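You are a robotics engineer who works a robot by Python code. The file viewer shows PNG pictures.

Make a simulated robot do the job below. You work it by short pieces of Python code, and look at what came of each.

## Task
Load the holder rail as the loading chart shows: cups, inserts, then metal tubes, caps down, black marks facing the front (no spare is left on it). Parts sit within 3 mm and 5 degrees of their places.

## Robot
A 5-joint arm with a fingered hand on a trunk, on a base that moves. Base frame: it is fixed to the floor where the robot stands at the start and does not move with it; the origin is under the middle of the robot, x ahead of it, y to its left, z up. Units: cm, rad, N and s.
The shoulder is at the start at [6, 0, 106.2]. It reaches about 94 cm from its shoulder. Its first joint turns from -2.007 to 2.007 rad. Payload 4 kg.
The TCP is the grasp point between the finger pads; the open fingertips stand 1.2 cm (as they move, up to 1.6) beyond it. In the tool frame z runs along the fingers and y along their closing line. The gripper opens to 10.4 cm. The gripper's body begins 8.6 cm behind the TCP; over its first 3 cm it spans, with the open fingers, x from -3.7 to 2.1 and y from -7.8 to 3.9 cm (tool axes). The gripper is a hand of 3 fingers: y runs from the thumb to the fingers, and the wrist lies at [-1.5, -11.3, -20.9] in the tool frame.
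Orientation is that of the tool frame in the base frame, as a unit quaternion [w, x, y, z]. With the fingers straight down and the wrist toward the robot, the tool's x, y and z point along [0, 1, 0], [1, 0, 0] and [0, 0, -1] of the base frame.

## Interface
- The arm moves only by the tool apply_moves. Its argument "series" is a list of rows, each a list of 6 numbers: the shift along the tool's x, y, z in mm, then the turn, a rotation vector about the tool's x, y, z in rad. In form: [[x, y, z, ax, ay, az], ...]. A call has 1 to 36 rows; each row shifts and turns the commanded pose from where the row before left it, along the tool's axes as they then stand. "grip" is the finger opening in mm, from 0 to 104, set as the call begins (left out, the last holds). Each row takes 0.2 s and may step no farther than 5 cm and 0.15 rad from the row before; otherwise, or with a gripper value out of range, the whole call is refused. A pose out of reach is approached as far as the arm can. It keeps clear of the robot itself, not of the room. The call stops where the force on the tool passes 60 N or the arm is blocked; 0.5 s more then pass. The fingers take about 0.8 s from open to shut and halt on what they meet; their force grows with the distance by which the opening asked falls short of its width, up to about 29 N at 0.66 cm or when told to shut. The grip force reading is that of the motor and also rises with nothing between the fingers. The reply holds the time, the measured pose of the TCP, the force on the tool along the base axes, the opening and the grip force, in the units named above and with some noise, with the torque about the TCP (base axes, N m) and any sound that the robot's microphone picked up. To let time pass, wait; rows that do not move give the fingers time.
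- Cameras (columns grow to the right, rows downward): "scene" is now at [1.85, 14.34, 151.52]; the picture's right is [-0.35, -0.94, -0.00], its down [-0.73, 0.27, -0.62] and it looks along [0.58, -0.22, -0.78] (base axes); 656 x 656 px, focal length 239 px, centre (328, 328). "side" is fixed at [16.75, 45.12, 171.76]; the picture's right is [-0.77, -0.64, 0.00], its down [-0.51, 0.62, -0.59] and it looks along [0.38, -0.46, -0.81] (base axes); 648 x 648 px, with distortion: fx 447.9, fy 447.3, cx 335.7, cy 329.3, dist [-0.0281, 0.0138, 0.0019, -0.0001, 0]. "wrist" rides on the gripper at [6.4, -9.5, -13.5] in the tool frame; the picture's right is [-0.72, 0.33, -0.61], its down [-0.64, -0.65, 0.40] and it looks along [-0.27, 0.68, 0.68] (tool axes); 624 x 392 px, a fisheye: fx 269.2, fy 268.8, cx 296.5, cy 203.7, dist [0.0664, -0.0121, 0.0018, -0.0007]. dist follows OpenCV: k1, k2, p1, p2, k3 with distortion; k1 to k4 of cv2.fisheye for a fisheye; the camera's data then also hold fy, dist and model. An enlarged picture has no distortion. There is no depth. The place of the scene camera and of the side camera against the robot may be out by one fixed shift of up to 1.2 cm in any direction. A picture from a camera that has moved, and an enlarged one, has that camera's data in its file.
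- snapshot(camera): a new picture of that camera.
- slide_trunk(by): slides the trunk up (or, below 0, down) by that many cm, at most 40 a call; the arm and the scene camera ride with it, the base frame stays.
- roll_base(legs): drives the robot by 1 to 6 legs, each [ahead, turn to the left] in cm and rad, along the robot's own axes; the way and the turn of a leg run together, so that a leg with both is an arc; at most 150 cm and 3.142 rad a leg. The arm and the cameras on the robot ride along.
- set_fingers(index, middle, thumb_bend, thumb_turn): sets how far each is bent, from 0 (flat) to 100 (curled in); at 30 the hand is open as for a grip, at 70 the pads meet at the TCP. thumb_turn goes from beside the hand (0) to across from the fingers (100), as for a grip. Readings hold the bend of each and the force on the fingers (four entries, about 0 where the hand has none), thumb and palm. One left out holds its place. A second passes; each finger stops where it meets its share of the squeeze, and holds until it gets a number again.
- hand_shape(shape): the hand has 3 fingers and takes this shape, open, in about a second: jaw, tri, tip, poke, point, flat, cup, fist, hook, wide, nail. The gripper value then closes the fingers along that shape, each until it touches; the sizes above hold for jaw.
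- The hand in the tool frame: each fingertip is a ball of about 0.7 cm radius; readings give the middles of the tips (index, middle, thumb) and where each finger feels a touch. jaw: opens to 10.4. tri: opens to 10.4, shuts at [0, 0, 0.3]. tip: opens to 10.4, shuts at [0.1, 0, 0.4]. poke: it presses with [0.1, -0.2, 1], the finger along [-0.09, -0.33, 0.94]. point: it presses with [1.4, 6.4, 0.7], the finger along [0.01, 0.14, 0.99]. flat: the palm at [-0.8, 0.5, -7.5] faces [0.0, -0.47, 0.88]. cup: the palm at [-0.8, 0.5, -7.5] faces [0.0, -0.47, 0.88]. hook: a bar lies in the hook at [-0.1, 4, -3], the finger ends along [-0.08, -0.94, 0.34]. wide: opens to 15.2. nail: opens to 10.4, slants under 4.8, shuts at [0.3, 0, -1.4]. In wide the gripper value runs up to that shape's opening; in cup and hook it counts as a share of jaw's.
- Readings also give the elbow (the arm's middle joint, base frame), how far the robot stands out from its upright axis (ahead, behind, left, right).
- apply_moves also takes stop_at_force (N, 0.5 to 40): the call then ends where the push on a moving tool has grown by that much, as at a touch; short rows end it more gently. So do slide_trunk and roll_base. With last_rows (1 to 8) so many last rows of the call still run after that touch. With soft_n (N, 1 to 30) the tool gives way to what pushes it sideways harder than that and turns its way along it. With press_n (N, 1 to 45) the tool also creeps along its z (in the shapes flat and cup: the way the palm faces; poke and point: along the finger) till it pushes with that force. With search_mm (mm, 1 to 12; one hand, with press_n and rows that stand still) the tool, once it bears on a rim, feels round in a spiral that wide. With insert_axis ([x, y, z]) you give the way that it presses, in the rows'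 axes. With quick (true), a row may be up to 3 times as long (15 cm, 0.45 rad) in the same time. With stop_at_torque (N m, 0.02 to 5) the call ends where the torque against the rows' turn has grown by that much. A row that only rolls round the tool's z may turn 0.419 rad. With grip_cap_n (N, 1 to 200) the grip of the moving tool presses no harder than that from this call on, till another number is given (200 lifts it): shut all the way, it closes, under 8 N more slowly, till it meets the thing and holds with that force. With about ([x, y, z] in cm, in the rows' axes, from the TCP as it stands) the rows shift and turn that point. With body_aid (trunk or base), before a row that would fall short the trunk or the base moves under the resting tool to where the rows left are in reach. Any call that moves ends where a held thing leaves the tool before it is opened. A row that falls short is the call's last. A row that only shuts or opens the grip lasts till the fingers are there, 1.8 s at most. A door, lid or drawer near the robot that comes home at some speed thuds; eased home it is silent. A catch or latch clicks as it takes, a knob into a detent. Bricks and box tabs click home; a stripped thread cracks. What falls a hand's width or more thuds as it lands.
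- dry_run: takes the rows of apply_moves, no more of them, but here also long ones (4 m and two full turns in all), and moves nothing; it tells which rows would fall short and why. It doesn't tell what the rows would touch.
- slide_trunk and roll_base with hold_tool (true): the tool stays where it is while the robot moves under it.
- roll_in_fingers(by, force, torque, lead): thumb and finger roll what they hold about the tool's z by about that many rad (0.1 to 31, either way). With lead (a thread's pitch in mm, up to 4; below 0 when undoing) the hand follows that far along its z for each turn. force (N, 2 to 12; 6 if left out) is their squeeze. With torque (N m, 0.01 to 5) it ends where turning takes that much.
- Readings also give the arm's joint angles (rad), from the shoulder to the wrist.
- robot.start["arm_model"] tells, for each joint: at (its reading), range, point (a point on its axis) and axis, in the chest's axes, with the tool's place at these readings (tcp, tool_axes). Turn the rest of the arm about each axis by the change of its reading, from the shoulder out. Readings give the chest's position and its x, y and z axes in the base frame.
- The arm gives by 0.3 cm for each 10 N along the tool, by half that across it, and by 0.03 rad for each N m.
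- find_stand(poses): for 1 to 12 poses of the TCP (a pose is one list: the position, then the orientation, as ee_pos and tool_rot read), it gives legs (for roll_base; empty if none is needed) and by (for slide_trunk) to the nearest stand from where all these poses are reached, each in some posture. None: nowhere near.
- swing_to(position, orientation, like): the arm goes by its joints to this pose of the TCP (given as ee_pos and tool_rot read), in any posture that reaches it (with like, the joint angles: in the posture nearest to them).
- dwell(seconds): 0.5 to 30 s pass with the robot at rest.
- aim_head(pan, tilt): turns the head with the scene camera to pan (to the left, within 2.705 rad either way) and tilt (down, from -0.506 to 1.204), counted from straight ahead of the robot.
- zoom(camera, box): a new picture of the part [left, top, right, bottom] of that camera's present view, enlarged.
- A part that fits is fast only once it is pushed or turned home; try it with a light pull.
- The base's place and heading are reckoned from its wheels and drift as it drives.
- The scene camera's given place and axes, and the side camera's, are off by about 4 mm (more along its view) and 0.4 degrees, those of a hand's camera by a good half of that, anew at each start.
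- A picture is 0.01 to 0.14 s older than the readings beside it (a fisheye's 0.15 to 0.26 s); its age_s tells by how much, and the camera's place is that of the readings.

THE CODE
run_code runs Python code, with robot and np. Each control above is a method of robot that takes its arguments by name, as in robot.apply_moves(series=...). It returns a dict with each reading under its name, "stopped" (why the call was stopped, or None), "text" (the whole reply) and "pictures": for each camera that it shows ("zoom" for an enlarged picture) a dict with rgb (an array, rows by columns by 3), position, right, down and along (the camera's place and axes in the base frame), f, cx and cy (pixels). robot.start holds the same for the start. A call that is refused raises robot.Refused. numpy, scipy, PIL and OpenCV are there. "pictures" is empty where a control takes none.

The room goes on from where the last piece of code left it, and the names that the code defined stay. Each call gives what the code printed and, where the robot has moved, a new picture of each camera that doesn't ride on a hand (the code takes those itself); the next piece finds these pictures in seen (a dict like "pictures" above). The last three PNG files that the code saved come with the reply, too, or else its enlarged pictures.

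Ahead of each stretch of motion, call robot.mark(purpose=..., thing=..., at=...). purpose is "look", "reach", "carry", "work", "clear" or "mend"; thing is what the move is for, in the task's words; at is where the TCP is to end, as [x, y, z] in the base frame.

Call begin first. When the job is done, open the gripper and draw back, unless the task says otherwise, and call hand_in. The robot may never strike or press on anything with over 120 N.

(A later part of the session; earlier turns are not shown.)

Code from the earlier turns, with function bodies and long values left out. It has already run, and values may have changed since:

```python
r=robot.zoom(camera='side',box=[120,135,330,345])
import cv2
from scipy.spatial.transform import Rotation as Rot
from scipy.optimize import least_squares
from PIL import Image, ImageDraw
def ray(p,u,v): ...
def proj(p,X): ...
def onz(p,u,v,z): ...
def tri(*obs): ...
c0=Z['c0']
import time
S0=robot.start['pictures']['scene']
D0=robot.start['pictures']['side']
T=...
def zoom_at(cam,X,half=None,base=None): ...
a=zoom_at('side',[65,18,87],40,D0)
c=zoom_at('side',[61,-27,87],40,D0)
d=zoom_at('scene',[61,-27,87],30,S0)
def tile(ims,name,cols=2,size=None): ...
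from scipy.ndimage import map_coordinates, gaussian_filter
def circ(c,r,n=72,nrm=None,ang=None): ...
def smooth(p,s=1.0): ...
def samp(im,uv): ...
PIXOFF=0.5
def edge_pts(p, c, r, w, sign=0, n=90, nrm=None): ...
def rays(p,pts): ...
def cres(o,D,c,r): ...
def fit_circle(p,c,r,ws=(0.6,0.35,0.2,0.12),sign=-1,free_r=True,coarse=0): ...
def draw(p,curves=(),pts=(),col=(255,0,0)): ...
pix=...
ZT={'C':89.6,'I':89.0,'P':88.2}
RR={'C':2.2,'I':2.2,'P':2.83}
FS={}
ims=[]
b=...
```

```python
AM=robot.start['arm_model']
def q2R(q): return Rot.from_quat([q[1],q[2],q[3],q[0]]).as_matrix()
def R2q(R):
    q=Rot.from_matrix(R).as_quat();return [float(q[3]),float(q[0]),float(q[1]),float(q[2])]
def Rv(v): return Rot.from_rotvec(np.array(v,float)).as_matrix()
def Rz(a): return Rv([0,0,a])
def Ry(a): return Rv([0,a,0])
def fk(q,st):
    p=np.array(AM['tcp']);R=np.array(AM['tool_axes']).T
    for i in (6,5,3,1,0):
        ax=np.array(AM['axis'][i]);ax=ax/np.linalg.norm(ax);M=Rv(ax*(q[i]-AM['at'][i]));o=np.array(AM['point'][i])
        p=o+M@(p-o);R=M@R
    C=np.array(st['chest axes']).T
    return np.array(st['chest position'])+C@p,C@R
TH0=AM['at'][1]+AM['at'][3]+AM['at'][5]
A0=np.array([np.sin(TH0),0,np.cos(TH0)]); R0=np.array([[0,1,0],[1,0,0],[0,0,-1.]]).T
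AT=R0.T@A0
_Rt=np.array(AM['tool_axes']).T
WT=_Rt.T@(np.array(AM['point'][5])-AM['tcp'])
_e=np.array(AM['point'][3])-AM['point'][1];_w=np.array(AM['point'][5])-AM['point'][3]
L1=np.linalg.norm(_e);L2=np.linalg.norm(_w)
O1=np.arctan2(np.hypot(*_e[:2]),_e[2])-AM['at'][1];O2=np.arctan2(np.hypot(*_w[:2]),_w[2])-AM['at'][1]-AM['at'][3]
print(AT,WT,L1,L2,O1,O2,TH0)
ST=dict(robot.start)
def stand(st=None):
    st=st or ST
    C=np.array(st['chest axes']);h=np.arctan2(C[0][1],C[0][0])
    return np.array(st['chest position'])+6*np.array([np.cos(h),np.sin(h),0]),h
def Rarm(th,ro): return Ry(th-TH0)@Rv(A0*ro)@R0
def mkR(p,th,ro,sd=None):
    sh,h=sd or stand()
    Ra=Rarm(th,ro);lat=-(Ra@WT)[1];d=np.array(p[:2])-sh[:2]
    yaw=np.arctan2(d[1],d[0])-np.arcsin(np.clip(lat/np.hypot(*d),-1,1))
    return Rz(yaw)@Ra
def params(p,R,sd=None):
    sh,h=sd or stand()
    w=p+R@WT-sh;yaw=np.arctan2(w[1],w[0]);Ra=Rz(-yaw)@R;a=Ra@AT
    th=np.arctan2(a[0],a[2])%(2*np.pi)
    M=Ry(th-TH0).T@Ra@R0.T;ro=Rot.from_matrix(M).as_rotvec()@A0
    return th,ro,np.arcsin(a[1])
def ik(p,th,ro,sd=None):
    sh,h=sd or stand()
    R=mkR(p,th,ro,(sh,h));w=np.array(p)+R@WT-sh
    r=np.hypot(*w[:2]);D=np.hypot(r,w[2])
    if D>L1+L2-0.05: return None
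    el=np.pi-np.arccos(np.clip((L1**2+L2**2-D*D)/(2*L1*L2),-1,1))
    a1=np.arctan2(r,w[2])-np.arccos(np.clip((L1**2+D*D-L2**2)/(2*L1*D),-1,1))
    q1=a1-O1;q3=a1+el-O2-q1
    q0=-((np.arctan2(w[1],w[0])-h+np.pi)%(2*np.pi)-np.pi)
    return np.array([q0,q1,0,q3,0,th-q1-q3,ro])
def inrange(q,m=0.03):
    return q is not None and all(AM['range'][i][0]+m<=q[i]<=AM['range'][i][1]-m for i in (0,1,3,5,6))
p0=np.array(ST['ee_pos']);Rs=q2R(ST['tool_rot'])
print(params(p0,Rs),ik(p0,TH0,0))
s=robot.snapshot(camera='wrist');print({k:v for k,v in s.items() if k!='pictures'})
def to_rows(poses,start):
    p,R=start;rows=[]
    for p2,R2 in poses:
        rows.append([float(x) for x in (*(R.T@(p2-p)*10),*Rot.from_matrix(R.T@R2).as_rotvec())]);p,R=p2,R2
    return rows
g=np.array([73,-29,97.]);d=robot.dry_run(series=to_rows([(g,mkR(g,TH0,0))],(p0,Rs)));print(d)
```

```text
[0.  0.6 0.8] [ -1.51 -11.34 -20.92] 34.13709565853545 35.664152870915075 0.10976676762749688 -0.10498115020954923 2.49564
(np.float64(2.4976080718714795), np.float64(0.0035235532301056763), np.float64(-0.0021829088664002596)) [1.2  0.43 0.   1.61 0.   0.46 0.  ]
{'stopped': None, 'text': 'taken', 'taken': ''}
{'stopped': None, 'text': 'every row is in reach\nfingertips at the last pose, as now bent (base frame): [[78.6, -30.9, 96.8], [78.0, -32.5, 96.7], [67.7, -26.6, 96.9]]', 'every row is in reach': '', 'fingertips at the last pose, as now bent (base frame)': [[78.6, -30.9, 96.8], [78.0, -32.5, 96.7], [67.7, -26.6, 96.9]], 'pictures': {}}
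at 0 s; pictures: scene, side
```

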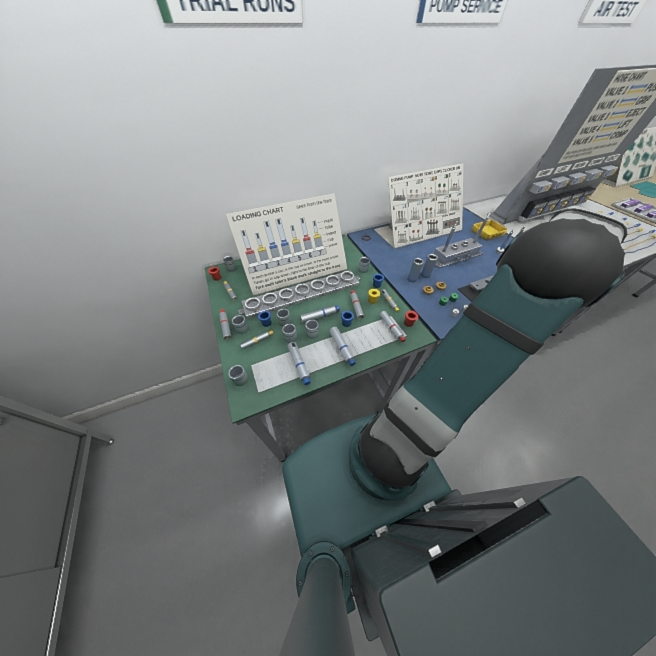

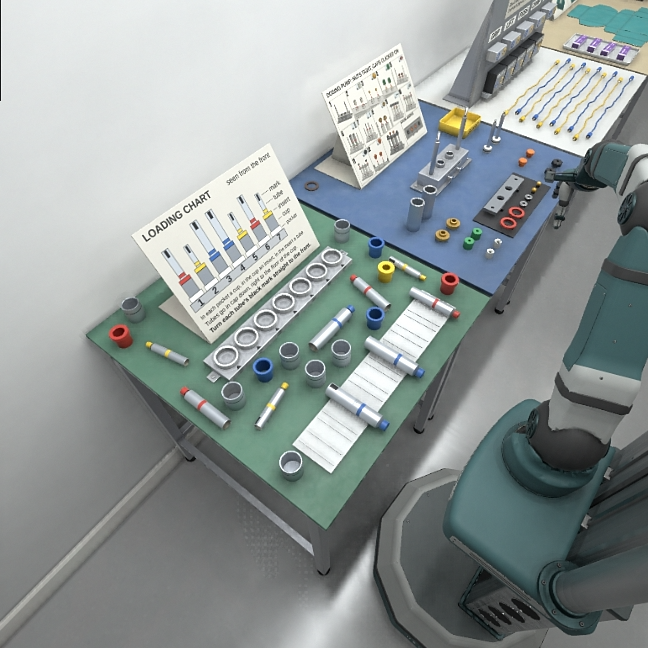

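```python
def cmd_pose():
    # the pose that the next rows start from, read off two long dry runs (nothing moves)
    tips=np.array(ST['fingertips']);key='fingertips at the last pose, as now bent (base frame)'
    out=[]
    for v in ([3500,0,0],[-3500,0,0],[0,3500,0],[0,-3500,0]):
        d=robot.dry_run(series=[v+[0,0,0]])
        if key not in d: return None
        out.append(np.array(d[key]).mean(0))
    x=out[0]-out[1];y=out[2]-out[3];x/=np.linalg.norm(x);y-=x*(x@y);y/=np.linalg.norm(y)
    R=np.array([x,y,np.cross(x,y)]).T
    return np.mean(out,0)-R@tips.mean(0),R
cp=cmd_pose();print(cp, p0,Rs)
def blend(W,rad):
    # polyline in (x,y,z,th,ro) with rounded corners
    W=[np.array(w,float) for w in W];sc=np.array([1,1,1,25,25.]);out=[W[0]]
    for i in range(1,len(W)-1):
        a,b,c=W[i-1],W[i],W[i+1];la=np.linalg.norm((a-b)*sc);lc=np.linalg.norm((c-b)*sc)
        r=rad[i-1] if hasattr(rad,'__len__') else rad
        ra,rc=(r if hasattr(r,'__len__') else (r,r))
        A=b+(a-b)*min(ra/la,0.5 if i>1 else 0.95);C=b+(c-b)*min(rc/lc,0.5 if i<len(W)-2 else 0.95)
        out+=list(np.linspace(out[-1],A,30))[1:]
        out+=[(1-t)**2*A+2*t*(1-t)*b+t*t*C for t in np.linspace(0,1,30)[1:]]
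    out+=list(np.linspace(out[-1],W[-1],40))[1:]
    return np.array(out)
def plan(W,rad=5,v=4.2,w=0.135,acc=0.3,start=None,sd=None,check=True):
    p,R=start or CMD
    th,ro,_=params(p,R,sd)
    W=[[*p,th,ro]]+[list(x) if len(x)==5 else [*x,TH0,0] for x in W]
    P=blend(W,rad);Rs_=[mkR(x[:3],x[3],x[4],sd) for x in P]
    if check:
        for x in P:
            q=ik(x[:3],x[3],x[4],sd)
            if not inrange(q,0.0): raise Exception('out of range %s %s'%(x,q))
    ds=[max(np.linalg.norm(P[i+1,:3]-P[i,:3])/v,np.linalg.norm(Rot.from_matrix(Rs_[i].T@Rs_[i+1]).as_rotvec())/w) for i in range(len(P)-1)]
    s=np.r_[0,np.cumsum(ds)];n=1
    while True:
        st=np.array([min(1,acc*(i+0.8),acc*(n-i-0.2)) for i in range(n)])
        if st.sum()>=s[-1]: break
        n+=1
    ss=np.cumsum(st)/st.sum()*s[-1]
    X=np.stack([np.interp(ss,s,P[:,k]) for k in range(5)],1)
    return [(x[:3],mkR(x[:3],x[3],x[4],sd)) for x in X]
def upd(r):
    global ST
    ST={**ST,**{k:v for k,v in r.items() if k!='pictures'}};return r
def meas(): return np.array(ST['ee_pos']),q2R(ST['tool_rot'])
def brief(r):
    print('t',r.get('clock'),'stop',r['stopped'],'p',r.get('ee_pos'),'F',r.get('contact_force'),'T',r.get('ft_torque'),'w',r.get('grip_width'),'gf',r.get('grip_force'))
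def run(poses,**kw):
    global CMD
    rows=to_rows(poses,CMD)
    for i in range(0,len(rows),36):
        r=upd(robot.apply_moves(series=rows[i:i+36],**kw))
        if r['stopped']: break
    CMD=poses[-1]
    if r['stopped'] or 'press_n' in kw or 'soft_n' in kw:
        CMD=cmd_pose() or meas()
    brief(r);return r
def go(W,rad=5,v=4.2,w=0.135,acc=0.3,**kw): return run(plan(W,rad,v,w,acc),**kw)
def wsnap():
    time.sleep(0.3)
    return robot.snapshot(camera='wrist')['pictures']['wrist']
CMD=cp or (p0,Rs)
robot.mark(purpose='reach',thing='cup at the far right',at=[76.7,-30.1,88])
r=go([[54,-34,101]],grip=72)
print(r['text'])
w1=wsnap()
Image.fromarray(w1['rgb']).resize((1248,784),Image.LANCZOS).save('w.png')
print(CMD,cmd_pose(),meas())
```

```text
Traceback (most recent call last):
  File "code10", line 13, in <module>
    cp=cmd_pose();print(cp, p0,Rs)
  File "code10", line 7, in cmd_pose
    d=robot.dry_run(series=[v+[0,0,0]])
Refused: 3500 is not a number from -1500 to 1500
at 0 s; pictures: none, as the robot has not moved
```

```python
def cmd_pose():
    # the pose that the next rows start from, read off long dry runs (nothing moves)
    tips=np.array(ST['fingertips']);key='fingertips at the last pose, as now bent (base frame)'
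    out=[]
    for v in ([1400,0,0],[-1400,0,0],[0,1400,0],[0,-1400,0]):
        d=robot.dry_run(series=[v+[0,0,0]])
        if key not in d: print(d['text']);return None
        out.append(np.array(d[key]).mean(0))
    x=out[0]-out[1];y=out[2]-out[3];x/=np.linalg.norm(x);y-=x*(x@y);y/=np.linalg.norm(y)
    R=np.array([x,y,np.cross(x,y)]).T
    return np.mean(out,0)-R@tips.mean(0),R
t0=time.time();cp=cmd_pose();print(time.time()-t0)
with np.printoptions(precision=4): print(cp, p0,Rs)
def blend(W,rad):
    # polyline in (x,y,z,th,ro) with rounded corners
    W=[np.array(w,float) for w in W];sc=np.array([1,1,1,25,25.]);out=[W[0]]
    for i in range(1,len(W)-1):
        a,b,c=W[i-1],W[i],W[i+1];la=np.linalg.norm((a-b)*sc);lc=np.linalg.norm((c-b)*sc)
        r=rad[i-1] if hasattr(rad,'__len__') else rad
        ra,rc=(r if hasattr(r,'__len__') else (r,r))
        A=b+(a-b)*min(ra/la,0.5 if i>1 else 0.95);C=b+(c-b)*min(rc/lc,0.5 if i<len(W)-2 else 0.95)
        out+=list(np.linspace(out[-1],A,30))[1:]
        out+=[(1-t)**2*A+2*t*(1-t)*b+t*t*C for t in np.linspace(0,1,30)[1:]]
    out+=list(np.linspace(out[-1],W[-1],40))[1:]
    return np.array(out)
def plan(W,rad=5,v=4.2,w=0.135,acc=0.3,start=None,sd=None,check=True):
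    p,R=start or CMD
    th,ro,_=params(p,R,sd)
    W=[[*p,th,ro]]+[list(x) if len(x)==5 else [*x,TH0,0] for x in W]
    P=blend(W,rad);Rs_=[mkR(x[:3],x[3],x[4],sd) for x in P]
    if check:
        for x in P:
            q=ik(x[:3],x[3],x[4],sd)
            if not inrange(q,0.0): raise Exception('out of range %s %s'%(x,q))
    ds=[max(np.linalg.norm(P[i+1,:3]-P[i,:3])/v,np.linalg.norm(Rot.from_matrix(Rs_[i].T@Rs_[i+1]).as_rotvec())/w) for i in range(len(P)-1)]
    s=np.r_[0,np.cumsum(ds)];n=1
    while True:
        st=np.array([min(1,acc*(i+0.8),acc*(n-i-0.2)) for i in range(n)])
        if st.sum()>=s[-1]: break
        n+=1
    ss=np.cumsum(st)/st.sum()*s[-1]
    X=np.stack([np.interp(ss,s,P[:,k]) for k in range(5)],1)
    return [(x[:3],mkR(x[:3],x[3],x[4],sd)) for x in X]
def upd(r):
    global ST
    ST={**ST,**{k:v for k,v in r.items() if k!='pictures'}};return r
def meas(): return np.array(ST['ee_pos']),q2R(ST['tool_rot'])
def brief(r):
    print('t',r.get('clock'),'stop',r['stopped'],'p',r.get('ee_pos'),'F',r.get('contact_force'),'T',r.get('ft_torque'),'w',r.get('grip_width'),'gf',r.get('grip_force'))
def run(poses,**kw):
    global CMD
    rows=to_rows(poses,CMD)
    for i in range(0,len(rows),36):
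        r=upd(robot.apply_moves(series=rows[i:i+36],**kw))
        if r['stopped']: break
    CMD=poses[-1]
    if r['stopped'] or 'press_n' in kw or 'soft_n' in kw:
        CMD=cmd_pose() or meas()
    brief(r);return r
def go(W,rad=5,v=4.2,w=0.135,acc=0.3,**kw): return run(plan(W,rad,v,w,acc),**kw)
def wsnap():
    time.sleep(0.3)
    return robot.snapshot(camera='wrist')['pictures']['wrist']
CMD=cp or (p0,Rs)
```

```text
3.1938555240631104
(array([ 30.2831, -57.4245, 101.9255]), array([[ 0.9314,  0.3639,  0.0023],
       [ 0.3639, -0.9314,  0.0009],
       [ 0.0025,  0.    , -1.    ]])) [ 30.22 -57.35 101.89] [[ 0.9316  0.3635 -0.0004]
 [ 0.3635 -0.9316  0.002 ]
 [ 0.0004 -0.002  -1.    ]]
at 0 s; pictures: scene, side
```

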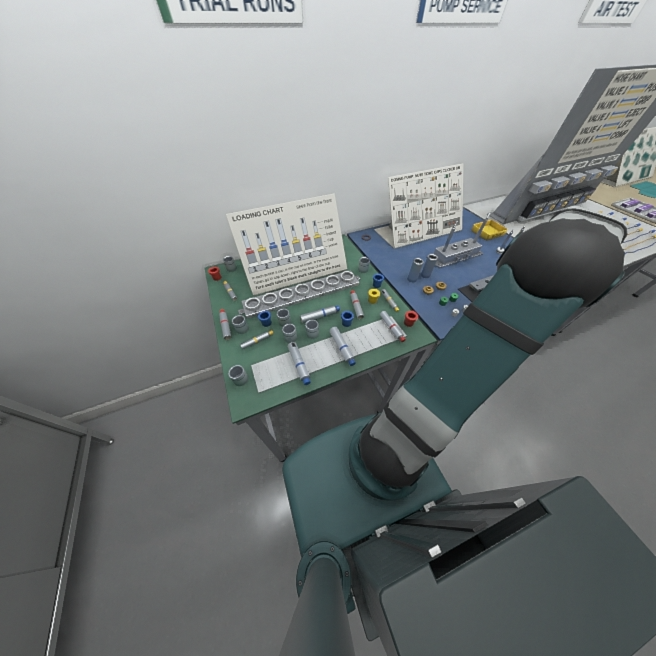

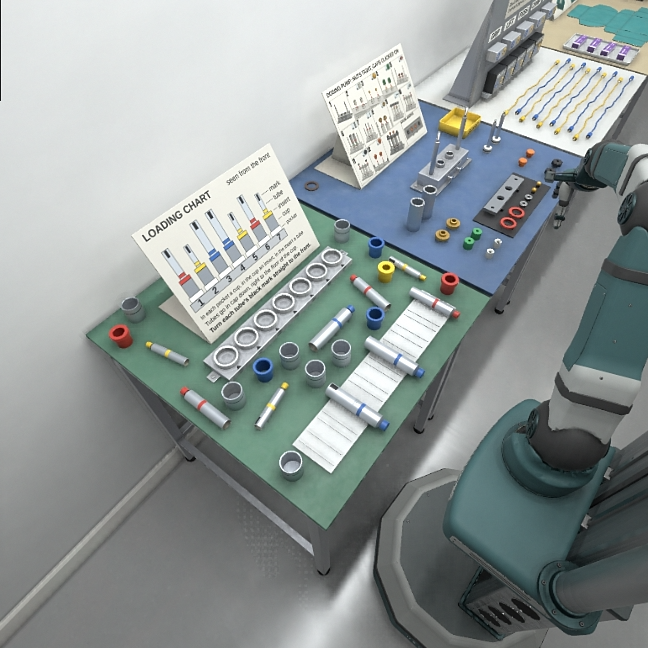

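```python
robot.mark(purpose='reach',thing='cup at the far right',at=[76.7,-30.1,88])
r=go([[55,-33,100]],grip=72)
print(r['text'])
w1=wsnap()
Image.fromarray(w1['rgb']).resize((1248,784),Image.LANCZOS).save('w.png')
with np.printoptions(precision=4): print(CMD,cmd_pose(),meas(),fk(ST['joint angles'],ST),sep='\n')
print({k:v for k,v in w1.items() if k!='rgb'})
```

```text
t 2.9 stop None p [54.84, -33.09, 100.07] F [-0.6, -1.4, 0.1] T [-0.02, 0.0, 0.0] w 7.34 gf 0.1
clock: 2.9
ee_pos: [54.84, -33.09, 100.07]
tool_rot: [-0.001, 0.889, 0.458, -0.002]
contact_force: [-0.6, -1.4, 0.1]
ft_torque: [-0.02, 0.0, 0.0]
grip_width: 7.34
grip_force: 0.1
shape: jaw
bend: [42.0, 42.0, 41.0, 99.0]
finger forces: [0.0, 0.0, 0.1, 0.0, 0.0, 0.0]
fingertips: [[0.62, 4.38, 0.34], [-1.11, 4.35, 0.42], [-0.04, -4.35, 0.26]]
joint angles: [0.62, 0.367, 0.0, 1.759, 0.0, 0.374, -0.002]
elbow: [18.89, -8.88, 136.43]
joints allow a turn about the tool's z of: [0.0, 0.0]
trunk travel left (down, up): [-57.5, 41.5]
robot x, y, heading: [0.2, -0.11, -0.004]
stands out: [60.6, 28.6, 32.6, 38.8]
chest position: [-0.0, -0.03, 106.17]
chest axes: [[1.0, 0.0, 0.0], [0.0, 1.0, 0.0], [0.0, 0.0, 1.0]]
head pan, tilt: [-0.356, 0.899]
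(array([ 55., -33., 100.]), array([[ 0.5792,  0.8152,  0.    ],
       [ 0.8152, -0.5792,  0.    ],
       [ 0.    ,  0.    , -1.    ]]))
(array([ 54.9793, -32.9848,  99.9983]), array([[ 0.5795,  0.815 , -0.0002],
       [ 0.815 , -0.5795, -0.0003],
       [-0.0004,  0.    , -1.    ]]))
(array([ 54.84, -33.09, 100.07]), array([[ 0.5805,  0.8142, -0.0045],
       [ 0.8143, -0.5805, -0.0001],
       [-0.0026, -0.0036, -1.    ]]))
(array([ 54.9118, -33.0973, 100.0137]), array([[ 0.5798,  0.8148, -0.0043],
       [ 0.8148, -0.5798,  0.0015],
       [-0.0013, -0.0043, -1.    ]]))
{'position': array([ 51.1 , -22.38, 113.68]), 'right': array([-0.15, -0.78,  0.61]), 'down': array([-0.91, -0.14, -0.4 ]), 'along': array([ 0.4 , -0.61, -0.68]), 'f': 269.2, 'cx': 296.5, 'cy': 203.7, 'fy': 268.8, 'dist': array([ 0.07, -0.01,  0.  , -0.  ]), 'model': 'fisheye', 'age_s': 0.224}
at 3 s; pictures: scene, side, w.png
```

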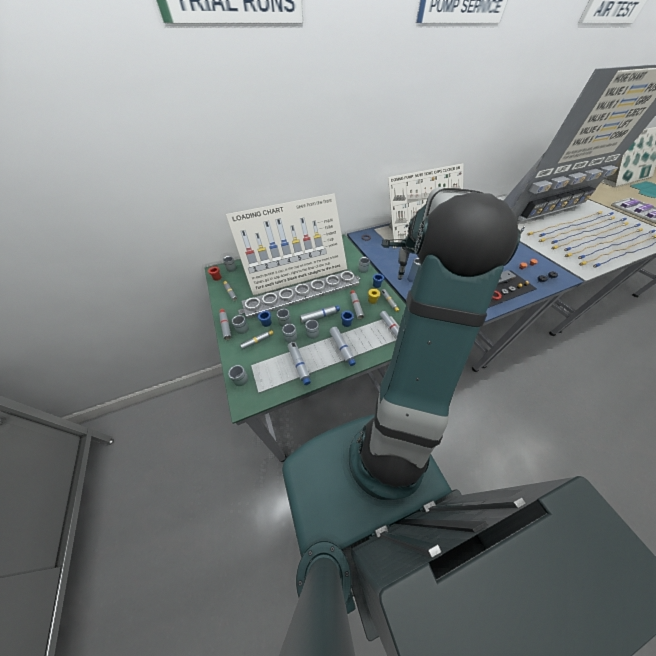

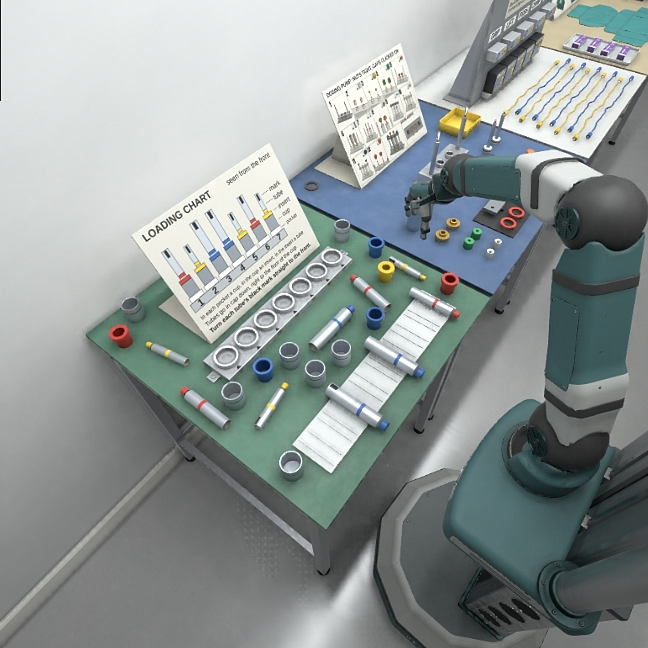

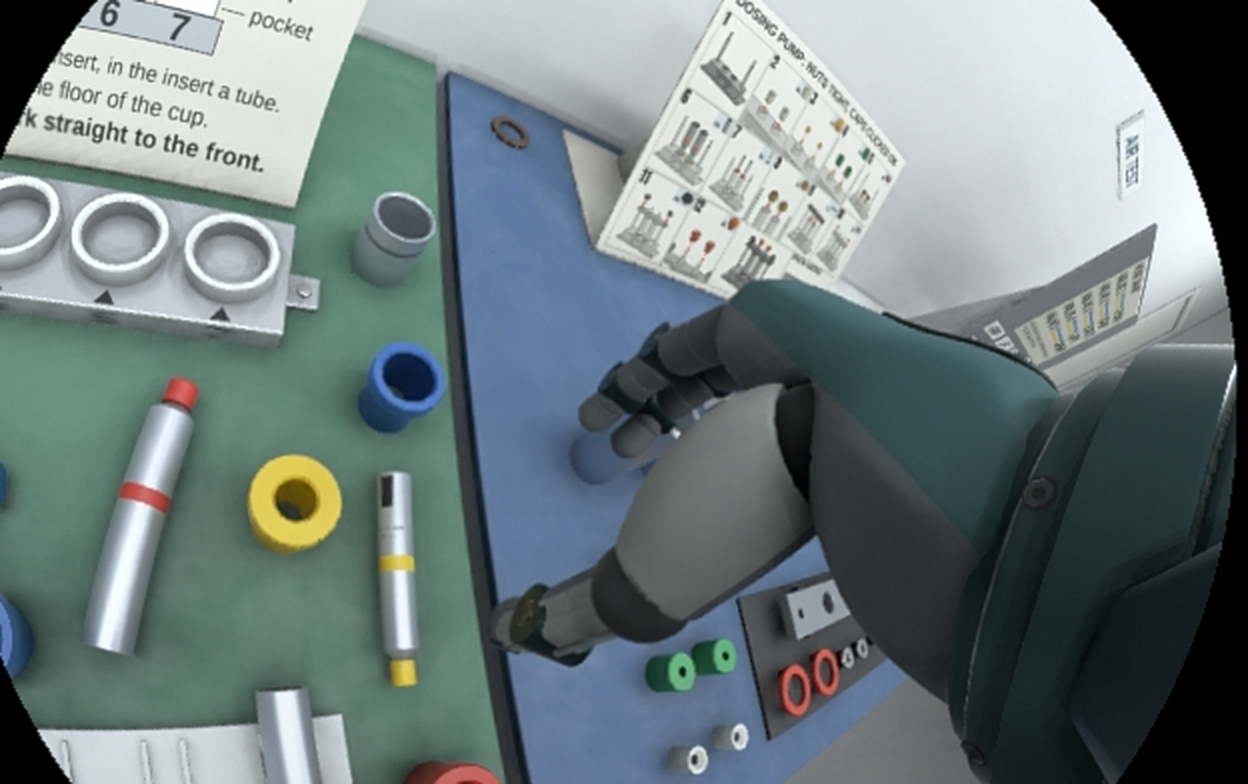

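```python
def wzoom(base,X,rad=3.6,minh=40):
    X=np.array(X,float);P=np.vstack([X+rad*e for e in np.vstack([np.eye(3),-np.eye(3)])])
    uv=proj(base,P);c=proj(base,X)[0];h=max(np.abs(uv-c).max(),minh)
    H,W=base['rgb'].shape[:2];h=min(h,H/2-1)
    u=min(max(c[0],h),W-h);v=min(max(c[1],h),H-h)
    return robot.zoom(camera='wrist',box=[float(u-h),float(v-h),float(u+h),float(v+h)])['pictures']['zoom']
WOBS=[]
def wobs(base,names,est,save='a.png'):
    ims=[];out={}
    for n in names:
        p=wzoom(base,est[n])
        f=fit_circle(p,est[n],{'C':2.125,'I':2.1,'P':2.7}[n[0]],ws=(0.25,0.15,0.08),sign=-1 if n[0]!='I' else 0,coarse=1.0)
        f['cam']={k:np.array(p[k]) for k in('position','right','down','along')}
        print(n,f['c'],round(f['r'],3),f['n'],round(f['rms'],3),p['rgb'].shape,p['f'],p['position'],p['along'])
        out[n]=f;ims.append(draw(p,pts=[f['pts']]))
    tile(ims,save,3,450)
    return out
EST={n:(FS[n,'scene']['c']+FS[n,'side']['c'])/2 for n in pix}
o=wobs(w1,['P6','P7','C6','IB3','IY1'],EST)
WOBS.append(dict(obs=o,st=dict(ST),cmd=CMD,w=w1))
with np.printoptions(precision=4):
    for k in range(3):
        w=robot.snapshot(camera='wrist')['pictures']['wrist'];print(w['position'],w['along'],w['right'])
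    print(w1['position'],w1['along'],w1['right'])
```

```text
P6 [ 72.27 -14.14  88.2 ] 2.815 36 0.029 (624, 624, 3) 713.8 [ 51.1  -22.38 113.68] [ 0.4  -0.61 -0.68]
P7 [ 71.59 -21.25  88.2 ] 2.642 90 0.005 (624, 624, 3) 1120.2 [ 51.1  -22.38 113.68] [ 0.4  -0.61 -0.68]
C6 [ 76.47 -30.95  89.6 ] 2.111 90 0.004 (624, 624, 3) 1633.0 [ 51.1  -22.38 113.68] [ 0.4  -0.61 -0.68]
IB3 [ 65.37 -31.82  89.  ] 2.072 90 0.007 (624, 624, 3) 1821.5 [ 51.1  -22.38 113.68] [ 0.4  -0.61 -0.68]
IY1 [ 58.05 -26.13  89.  ] 2.081 82 0.016 (624, 624, 3) 1407.2 [ 51.1  -22.38 113.68] [ 0.4  -0.61 -0.68]
[ 51.1  -22.38 113.68] [ 0.3978 -0.6142 -0.6815] [-0.1475 -0.776   0.6132]
[ 51.1  -22.38 113.68] [ 0.3978 -0.6142 -0.6815] [-0.1475 -0.776   0.6132]
[ 51.1  -22.38 113.68] [ 0.3978 -0.6142 -0.6815] [-0.1475 -0.776   0.6132]
[ 51.1  -22.38 113.68] [ 0.3978 -0.6142 -0.6815] [-0.1475 -0.776   0.6132]
at 3 s; pictures: a.png
```

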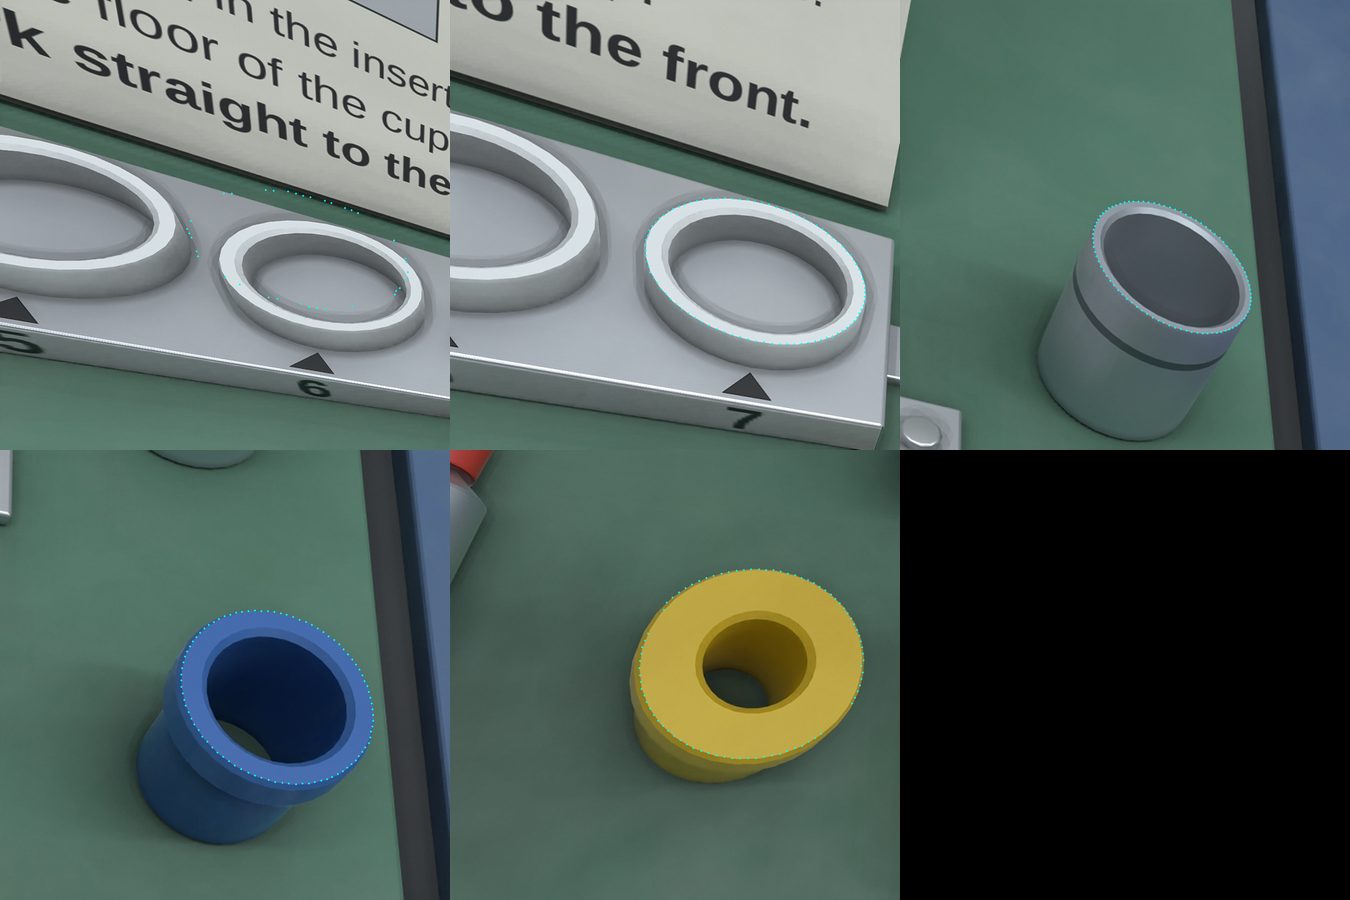

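```python
def camM(p):
    M=np.array([p['right'],p['down'],p['along']],float).T
    U,_,V=np.linalg.svd(M);return U@V
with np.printoptions(precision=4):
    for st,w in ((robot.start,robot.start['pictures']['wrist']),(ST,w1)):
        for nm,(p,R) in (('meas',(np.array(st['ee_pos']),q2R(st['tool_rot']))),('fk',fk(st['joint angles'],st))):
            print(nm,R.T@(w['position']-p),Rot.from_matrix(R.T@camM(w)).as_rotvec())
EST2={n:v+[0,-1.1,0] for n,v in EST.items()}
o.update(wobs(w1,['P6','P5'],EST2))
bad={('C7','scene'),('IR1','scene'),('IR1','side'),('IB1','scene'),('IY1','side')}
def bundle(FS,WOBS,names,verbose=True):
    idx={n:i for i,n in enumerate(names)};N=len(names);K=len(WOBS);ty={'C':0,'I':1,'P':2}
    def unpack(x): return x[:2*N].reshape(N,2),x[2*N:2*N+3],x[2*N+3:2*N+6],x[2*N+6:2*N+24].reshape(3,6),x[2*N+24:2*N+27],x[2*N+27:].reshape(K,6)
    def res(x):
        xy,z,r,cam,sh,pk=unpack(x);out=[]
        for (n,c),f in FS.items():
            if (n,c) in bad or n not in idx: continue
            k=0 if c=='scene' else 1;t=ty[n[0]]
            out.append(cres(f['o']+cam[k,:3]+sh,f['D'][::3]@Rv(cam[k,3:]).T,[*xy[idx[n]],z[t]],r[t])/0.04)
        for j,W in enumerate(WOBS):
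            M=camM(W['w']);dR=Rv(pk[j,3:])@Rv(M@cam[2,3:])
            for n,f in W['obs'].items():
                if n not in idx: continue
                t=ty[n[0]]
                out.append(cres(f['o']+M@cam[2,:3]+pk[j,:3],f['D'][::3]@dR.T,[*xy[idx[n]],z[t]],r[t])/0.03)
        out+=[cam[:2,:3].ravel()/0.3,cam[:2,3:].ravel()/0.005,cam[2,:3]/0.17,cam[2,3:]/0.003,sh/0.7,pk[:,:3].ravel()/0.04,pk[:,3:].ravel()/0.0015]
        return np.concatenate(out)
    x0=np.r_[np.array([EST[n][:2] for n in names]).ravel(),89.6,89,88.2,2.125,2.1,2.7,np.zeros(21+6*K)]
    s=least_squares(res,x0,x_scale='jac');sd=np.sqrt(np.diag(np.linalg.pinv(s.jac.T@s.jac)))
    xy,z,r,cam,sh,pk=unpack(s.x)
    if verbose:
        with np.printoptions(precision=4):
            print('rms',np.sqrt(np.mean(s.fun**2)),'z',z,'r',r,'sh',sh,'\n',cam,'\n',pk,'\nsd',unpack(sd)[0][0],unpack(sd)[1],unpack(sd)[2])
    return {n:np.r_[xy[idx[n]],z[ty[n[0]]]] for n in names},r,cam,sh,pk
names=[n for n in pix if n!='IR1']
OBJ,RAD,CAM,SH,PK=bundle(FS,WOBS,names)
for n,v in OBJ.items(): print(n,v)
```

```text
meas [  6.417   -9.2788 -13.5794] [-0.6756  0.8396  2.3464]
fk [  6.4788  -9.3827 -13.5984] [-0.6768  0.8369  2.3464]
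meas [  6.5137  -9.3116 -13.5937] [-0.6761  0.8347  2.3449]
fk [  6.5057  -9.3779 -13.6339] [-0.6785  0.8349  2.3448]
P6 [ 71.27 -14.9   88.2 ] 2.644 90 0.006 (624, 624, 3) 780.3 [ 51.1  -22.38 113.68] [ 0.4  -0.61 -0.68]
P5 [70.96 -8.55 88.2 ] 2.649 90 0.006 (624, 624, 3) 333.7 [ 51.1  -22.38 113.68] [ 0.4  -0.61 -0.68]
rms 0.21347177601279685 z [89.4469 88.6306 87.4543] r [2.1315 2.1075 2.7272] sh [-0.0252 -0.6586  0.0544] 
 [[-0.0046 -0.0889  0.018   0.0018  0.0038 -0.0013]
 [-0.     -0.0321 -0.008  -0.0016  0.0001  0.0014]
 [-0.0323 -0.0056 -0.0211  0.0008  0.0008  0.0011]] 
 [[ 0.0001  0.0022 -0.0002 -0.0001 -0.0003 -0.0001]] 
sd [0.2215 0.3492] [0.2567 0.2622 0.2669] [0.015  0.015  0.0192]
C1 [61.67 23.76 89.45]
C2 [41.98 26.98 89.45]
C3 [59.44  8.81 89.45]
C4 [51.96  8.64 89.45]
C5 [50.99  0.96 89.45]
C6 [ 76.71 -31.02  89.45]
C7 [98.02 23.38 89.45]
IR2 [ 43.37 -33.18  88.63]
IB1 [61.45 15.12 88.63]
IB2 [ 51.21 -12.1   88.63]
IB3 [ 65.65 -31.96  88.63]
IY1 [ 58.2  -26.16  88.63]
P1 [70.31 18.08 87.45]
P2 [70.64 11.53 87.45]
P3 [70.96  4.98 87.45]
P4 [71.29 -1.56 87.45]
P5 [71.62 -8.11 87.45]
P6 [ 71.94 -14.66  87.45]
P7 [ 72.26 -21.21  87.45]
at 3 s; pictures: a.png
```

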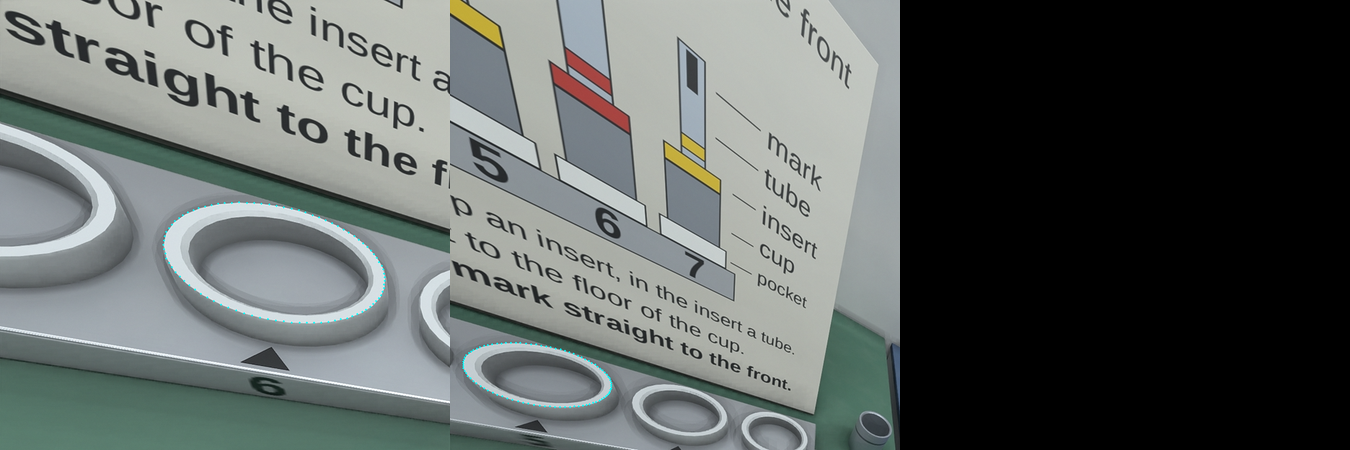

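```python
TC=[]   # samples of the hand camera's place in the tool frame
def addTC(st,w):
    for p,R in ((np.array(st['ee_pos']),q2R(st['tool_rot'])),fk(st['joint angles'],st)):
        TC.append(np.r_[R.T@(w['position']-p),Rot.from_matrix(R.T@camM(w)).as_rotvec()])
addTC(robot.start,robot.start['pictures']['wrist']);addTC(ST,w1)
def tool_from_cam(w):
    m=np.mean(TC,0);R=camM(w)@Rv(m[3:]).T
    return np.array(w['position'])-R@m[:3],R
def at_tool(X,off,th=None,ro=0):
    # TCP place at which the tool point off lies at X
    th=TH0 if th is None else th
    p=np.array(X,float)
    for _ in range(4): p=np.array(X,float)-mkR(p,th,ro)@np.array(off,float)
    return p
g=at_tool([*OBJ['C6'][:2],93],[-0.15,0,0])
r=go([[g[0],g[1],99],g],rad=[(8,4)])
w2=wsnap();addTC(ST,w2)
Image.fromarray(w2['rgb']).resize((1248,784),Image.LANCZOS).save('w.png')
o=wobs(w2,['C6','P7'],OBJ)
print(g,tool_from_cam(w2)[0])
```

```text
t 5.2 stop None p [76.71, -30.91, 93.02] F [0.7, 0.3, 0.4] T [0.0, -0.02, -0.02] w 7.34 gf 0.0
C6 [ 76.64 -31.21  89.45] 2.108 79 0.008 (624, 624, 3) 1573.2 [ 71.05 -21.35 106.6 ] [ 0.51 -0.53 -0.68]
P7 [ 73.2  -20.74  87.45] 2.755 52 0.025 (624, 624, 3) 696.1 [ 71.05 -21.35 106.6 ] [ 0.51 -0.53 -0.68]
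[ 76.77 -30.88  93.  ] [ 76.77 -31.06  92.99]
at 5 s; pictures: scene, side, w.png, a.png
```

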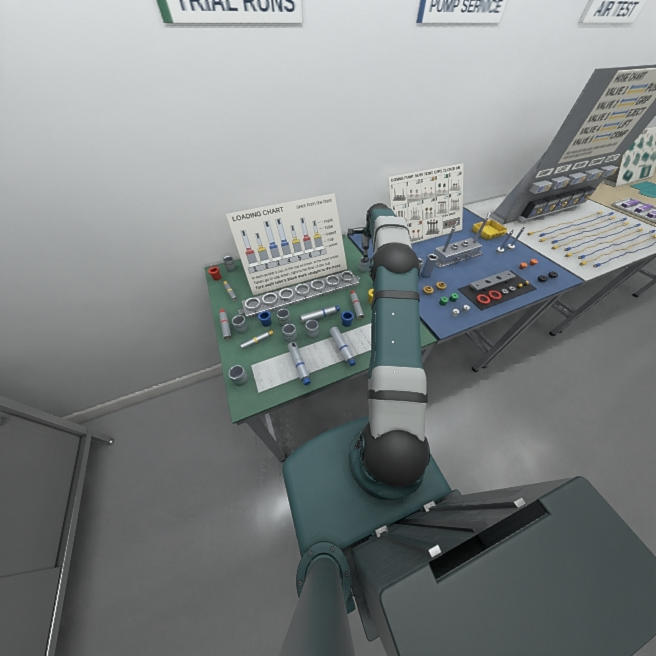

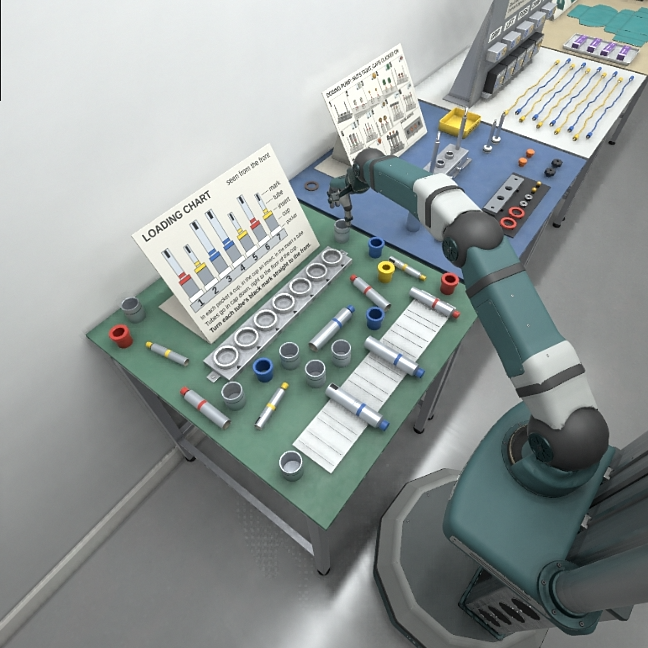

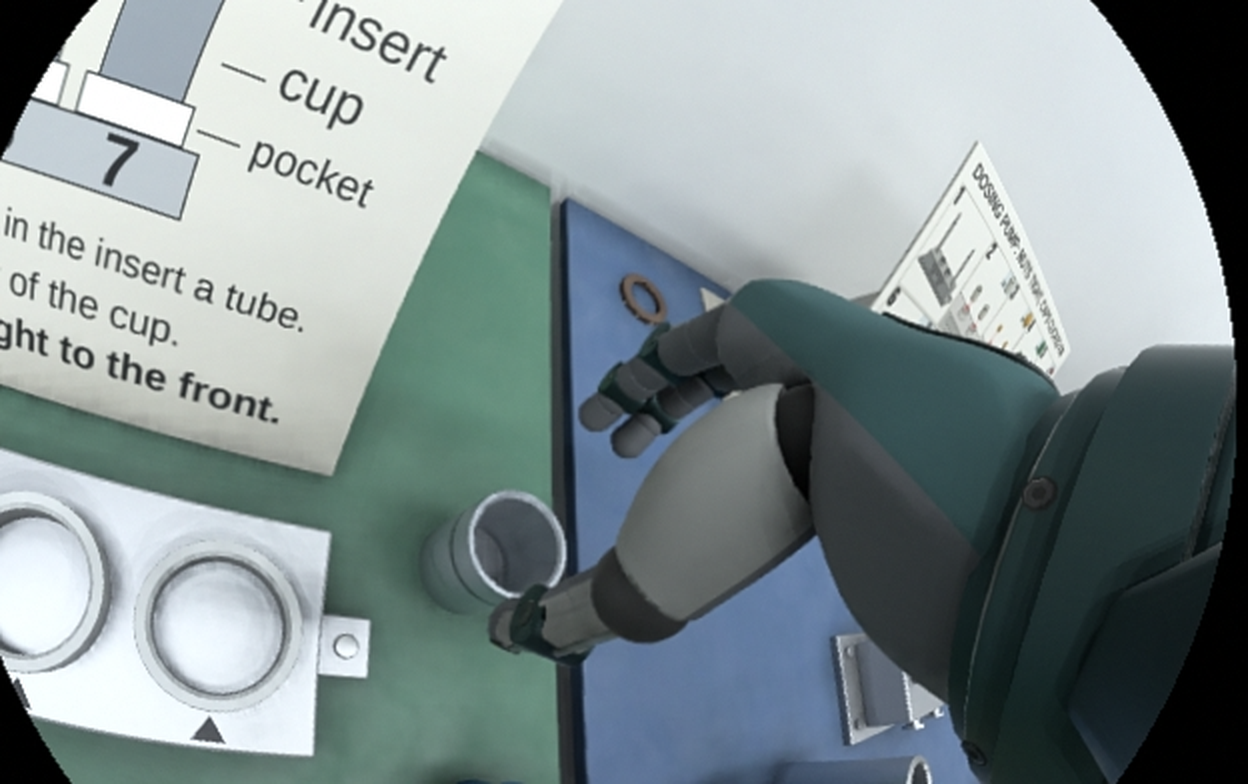

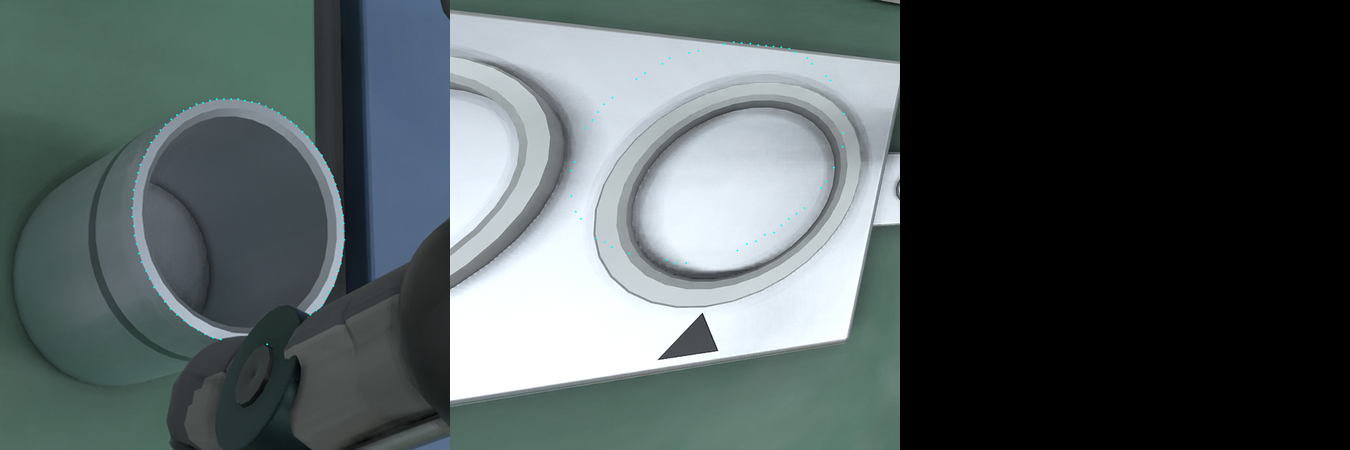

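```python
p=wzoom(w2,OBJ['P7'])
f=fit_circle(p,OBJ['P7']+[-0.1,-0.1,0],2.7,ws=(0.2,0.12,0.06),sign=1);print(f['c'],f['r'],f['n'],f['rms'])
Image.fromarray(draw(p,pts=[f['pts']])).save('a.png')
o['P7']=f
WOBS.append(dict(obs=o,st=dict(ST),cmd=CMD,w=w2))
OBJ,RAD,CAM,SH,PK=bundle(FS,WOBS,names)
for n,v in OBJ.items(): print(n,v)
with np.printoptions(precision=4): print(np.array(TC))
```

```text
[ 72.23 -21.51  87.45] 2.746357530138467 86 0.01569664963137907
rms 0.3210132697135326 z [89.3594 88.5387 87.3535] r [2.1356 2.112  2.7361] sh [ 0.2528 -0.5584  0.1127] 
 [[-0.048  -0.0677 -0.0219  0.002   0.0034 -0.0055]
 [ 0.0944 -0.0349  0.0426 -0.0011 -0.0002 -0.0027]
 [-0.0397 -0.191   0.0892 -0.0009  0.0041  0.0037]] 
 [[-0.0035 -0.0666 -0.0364  0.0008  0.0005 -0.0011]
 [ 0.0027  0.0685  0.036  -0.0012 -0.0013 -0.0001]] 
sd [0.1709 0.1773] [0.1847 0.187  0.1865] [0.007  0.007  0.0087]
C1 [62.09 23.67 89.36]
C2 [42.37 26.98 89.36]
C3 [59.79  8.7  89.36]
C4 [52.29  8.56 89.36]
C5 [51.29  0.87 89.36]
C6 [ 76.93 -31.28  89.36]
C7 [98.54 23.14 89.36]
IR2 [ 43.51 -33.31  88.54]
IB1 [61.84 15.01 88.54]
IB2 [ 51.45 -12.22  88.54]
IB3 [ 65.84 -32.18  88.54]
IY1 [ 58.4  -26.34  88.54]
P1 [70.73 17.94 87.35]
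P2 [71.04 11.37 87.35]
P3 [71.34  4.81 87.35]
P4 [71.64 -1.75 87.35]
P5 [71.93 -8.32 87.35]
P6 [ 72.22 -14.88  87.35]
P7 [ 72.53 -21.45  87.35]
[[  6.417   -9.2788 -13.5794  -0.6756   0.8396   2.3464]
 [  6.4788  -9.3827 -13.5984  -0.6768   0.8369   2.3464]
 [  6.5137  -9.3116 -13.5937  -0.6761   0.8347   2.3449]
 [  6.5057  -9.3779 -13.6339  -0.6785   0.8349   2.3448]
 [  6.3269  -9.1653 -13.5578  -0.6786   0.8355   2.3466]
 [  6.2918  -9.2464 -13.5528  -0.6785   0.8365   2.3458]]
at 5 s; pictures: a.png
```

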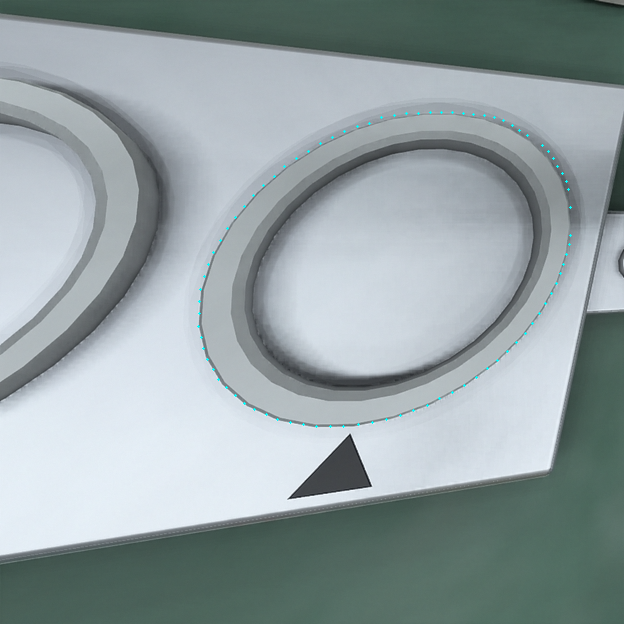

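```python
with np.printoptions(precision=4):
    w=robot.snapshot(camera='wrist')['pictures']['wrist'];print(w['position'],w['along'],w2['position'],w2['along'])
    print(np.abs(cv2.GaussianBlur(w['rgb'].astype(float),(0,0),1.5)-cv2.GaussianBlur(w2['rgb'].astype(float),(0,0),1.5)).max())
    print(ST['joint angles'],ik(CMD[0],TH0,0),CMD[0],fk(ST['joint angles'],ST)[0],ST['chest position'],ST['chest axes'])
def recam(W,src):
    m=np.mean(TC,0)
    p,R={'fk':lambda:fk(W['st']['joint angles'],W['st']),'meas':lambda:(np.array(W['st']['ee_pos']),q2R(W['st']['tool_rot'])),'cmd':lambda:W['cmd']}[src]()
    o=p+R@m[:3];M=R@Rv(m[3:]);dR=M@camM(W['w']).T
    w=dict(position=o,right=M[:,0],down=M[:,1],along=M[:,2])
    return dict(w=w,obs={n:{**f,'o':o,'D':f['D']@dR.T} for n,f in W['obs'].items()})
for src in('fk','meas','cmd'):
    print(src);a=bundle(FS,[recam(W,src) for W in WOBS],names);print(a[0]['C6'],a[0]['P7'],a[0]['P1'])
```

```text
[ 71.05 -21.35 106.6 ] [ 0.5067 -0.5295 -0.6803] [ 71.05 -21.35 106.6 ] [ 0.5067 -0.5295 -0.6803]
10.115318781842433
[0.431, 1.021, 0.0, 0.845, 0.0, 0.632, 0.002] [0.4306 1.018  0.     0.852  0.     0.6257 0.    ] [ 76.7749 -30.879   93.    ] [ 76.7833 -30.9113  93.0178] [0.01, -0.04, 106.17] [[1.0, 0.0, -0.0001], [0.0, 1.0, 0.0], [0.0001, 0.0, 1.0]]
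fk
rms 0.302432197572226 z [89.4137 88.5926 87.4145] r [2.1315 2.1071 2.7307] sh [ 0.072  -0.7906  0.0376] 
 [[-0.0055 -0.0829 -0.0168  0.0023  0.0034 -0.0023]
 [ 0.0187 -0.0623  0.0237 -0.0008 -0.0002  0.0004]
 [-0.0369 -0.0517  0.0013  0.0005  0.0035  0.0009]] 
 [[-0.0021 -0.0144 -0.017   0.0016  0.0004  0.0001]
 [ 0.0019  0.017   0.0169 -0.0022 -0.0012 -0.0005]] 
sd [0.1707 0.1771] [0.1845 0.1868 0.1863] [0.007  0.007  0.0087]
[ 76.78 -31.17  89.41] [ 72.36 -21.38  87.41] [70.45 17.92 87.41]
meas
rms 0.3069741640018135 z [89.4169 88.5982 87.419 ] r [2.1319 2.1078 2.731 ] sh [ 0.0127 -0.7671  0.0515] 
 [[-0.0155 -0.0839 -0.0141  0.0022  0.0034 -0.0025]
 [ 0.0178 -0.0569  0.0236 -0.0009 -0.0001  0.0003]
 [-0.0282 -0.0533  0.0121  0.0004  0.0027  0.0011]] 
 [[-0.0056 -0.0147 -0.0303  0.002   0.0006  0.0005]
 [ 0.0056  0.0172  0.0301 -0.0023 -0.0014 -0.0009]] 
sd [0.1704 0.1768] [0.1846 0.1869 0.1865] [0.007  0.007  0.0087]
[ 76.72 -31.18  89.42] [ 72.29 -21.38  87.42] [70.39 17.93 87.42]
cmd
rms 0.3074249741553095 z [89.4551 88.643  87.4652] r [2.1242 2.0995 2.721 ] sh [ 0.2859 -0.9027 -0.1614] 
 [[ 0.0351 -0.0335 -0.0047  0.0023  0.0032 -0.0028]
 [ 0.0175 -0.1323 -0.025  -0.0008 -0.0002 -0.    ]
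 [-0.0102 -0.094   0.0328 -0.0028  0.0026  0.0008]] 
 [[-0.0131 -0.0329 -0.0307  0.0015  0.0016  0.0002]
 [ 0.0121  0.0358  0.0313 -0.0016 -0.0016 -0.001 ]] 
sd [0.1703 0.1767] [0.1842 0.1864 0.186 ] [0.007  0.007  0.0087]
[ 76.76 -31.11  89.46] [ 72.35 -21.35  87.47] [70.47 17.81 87.47]
at 5 s; pictures: none, as the robot has not moved
```

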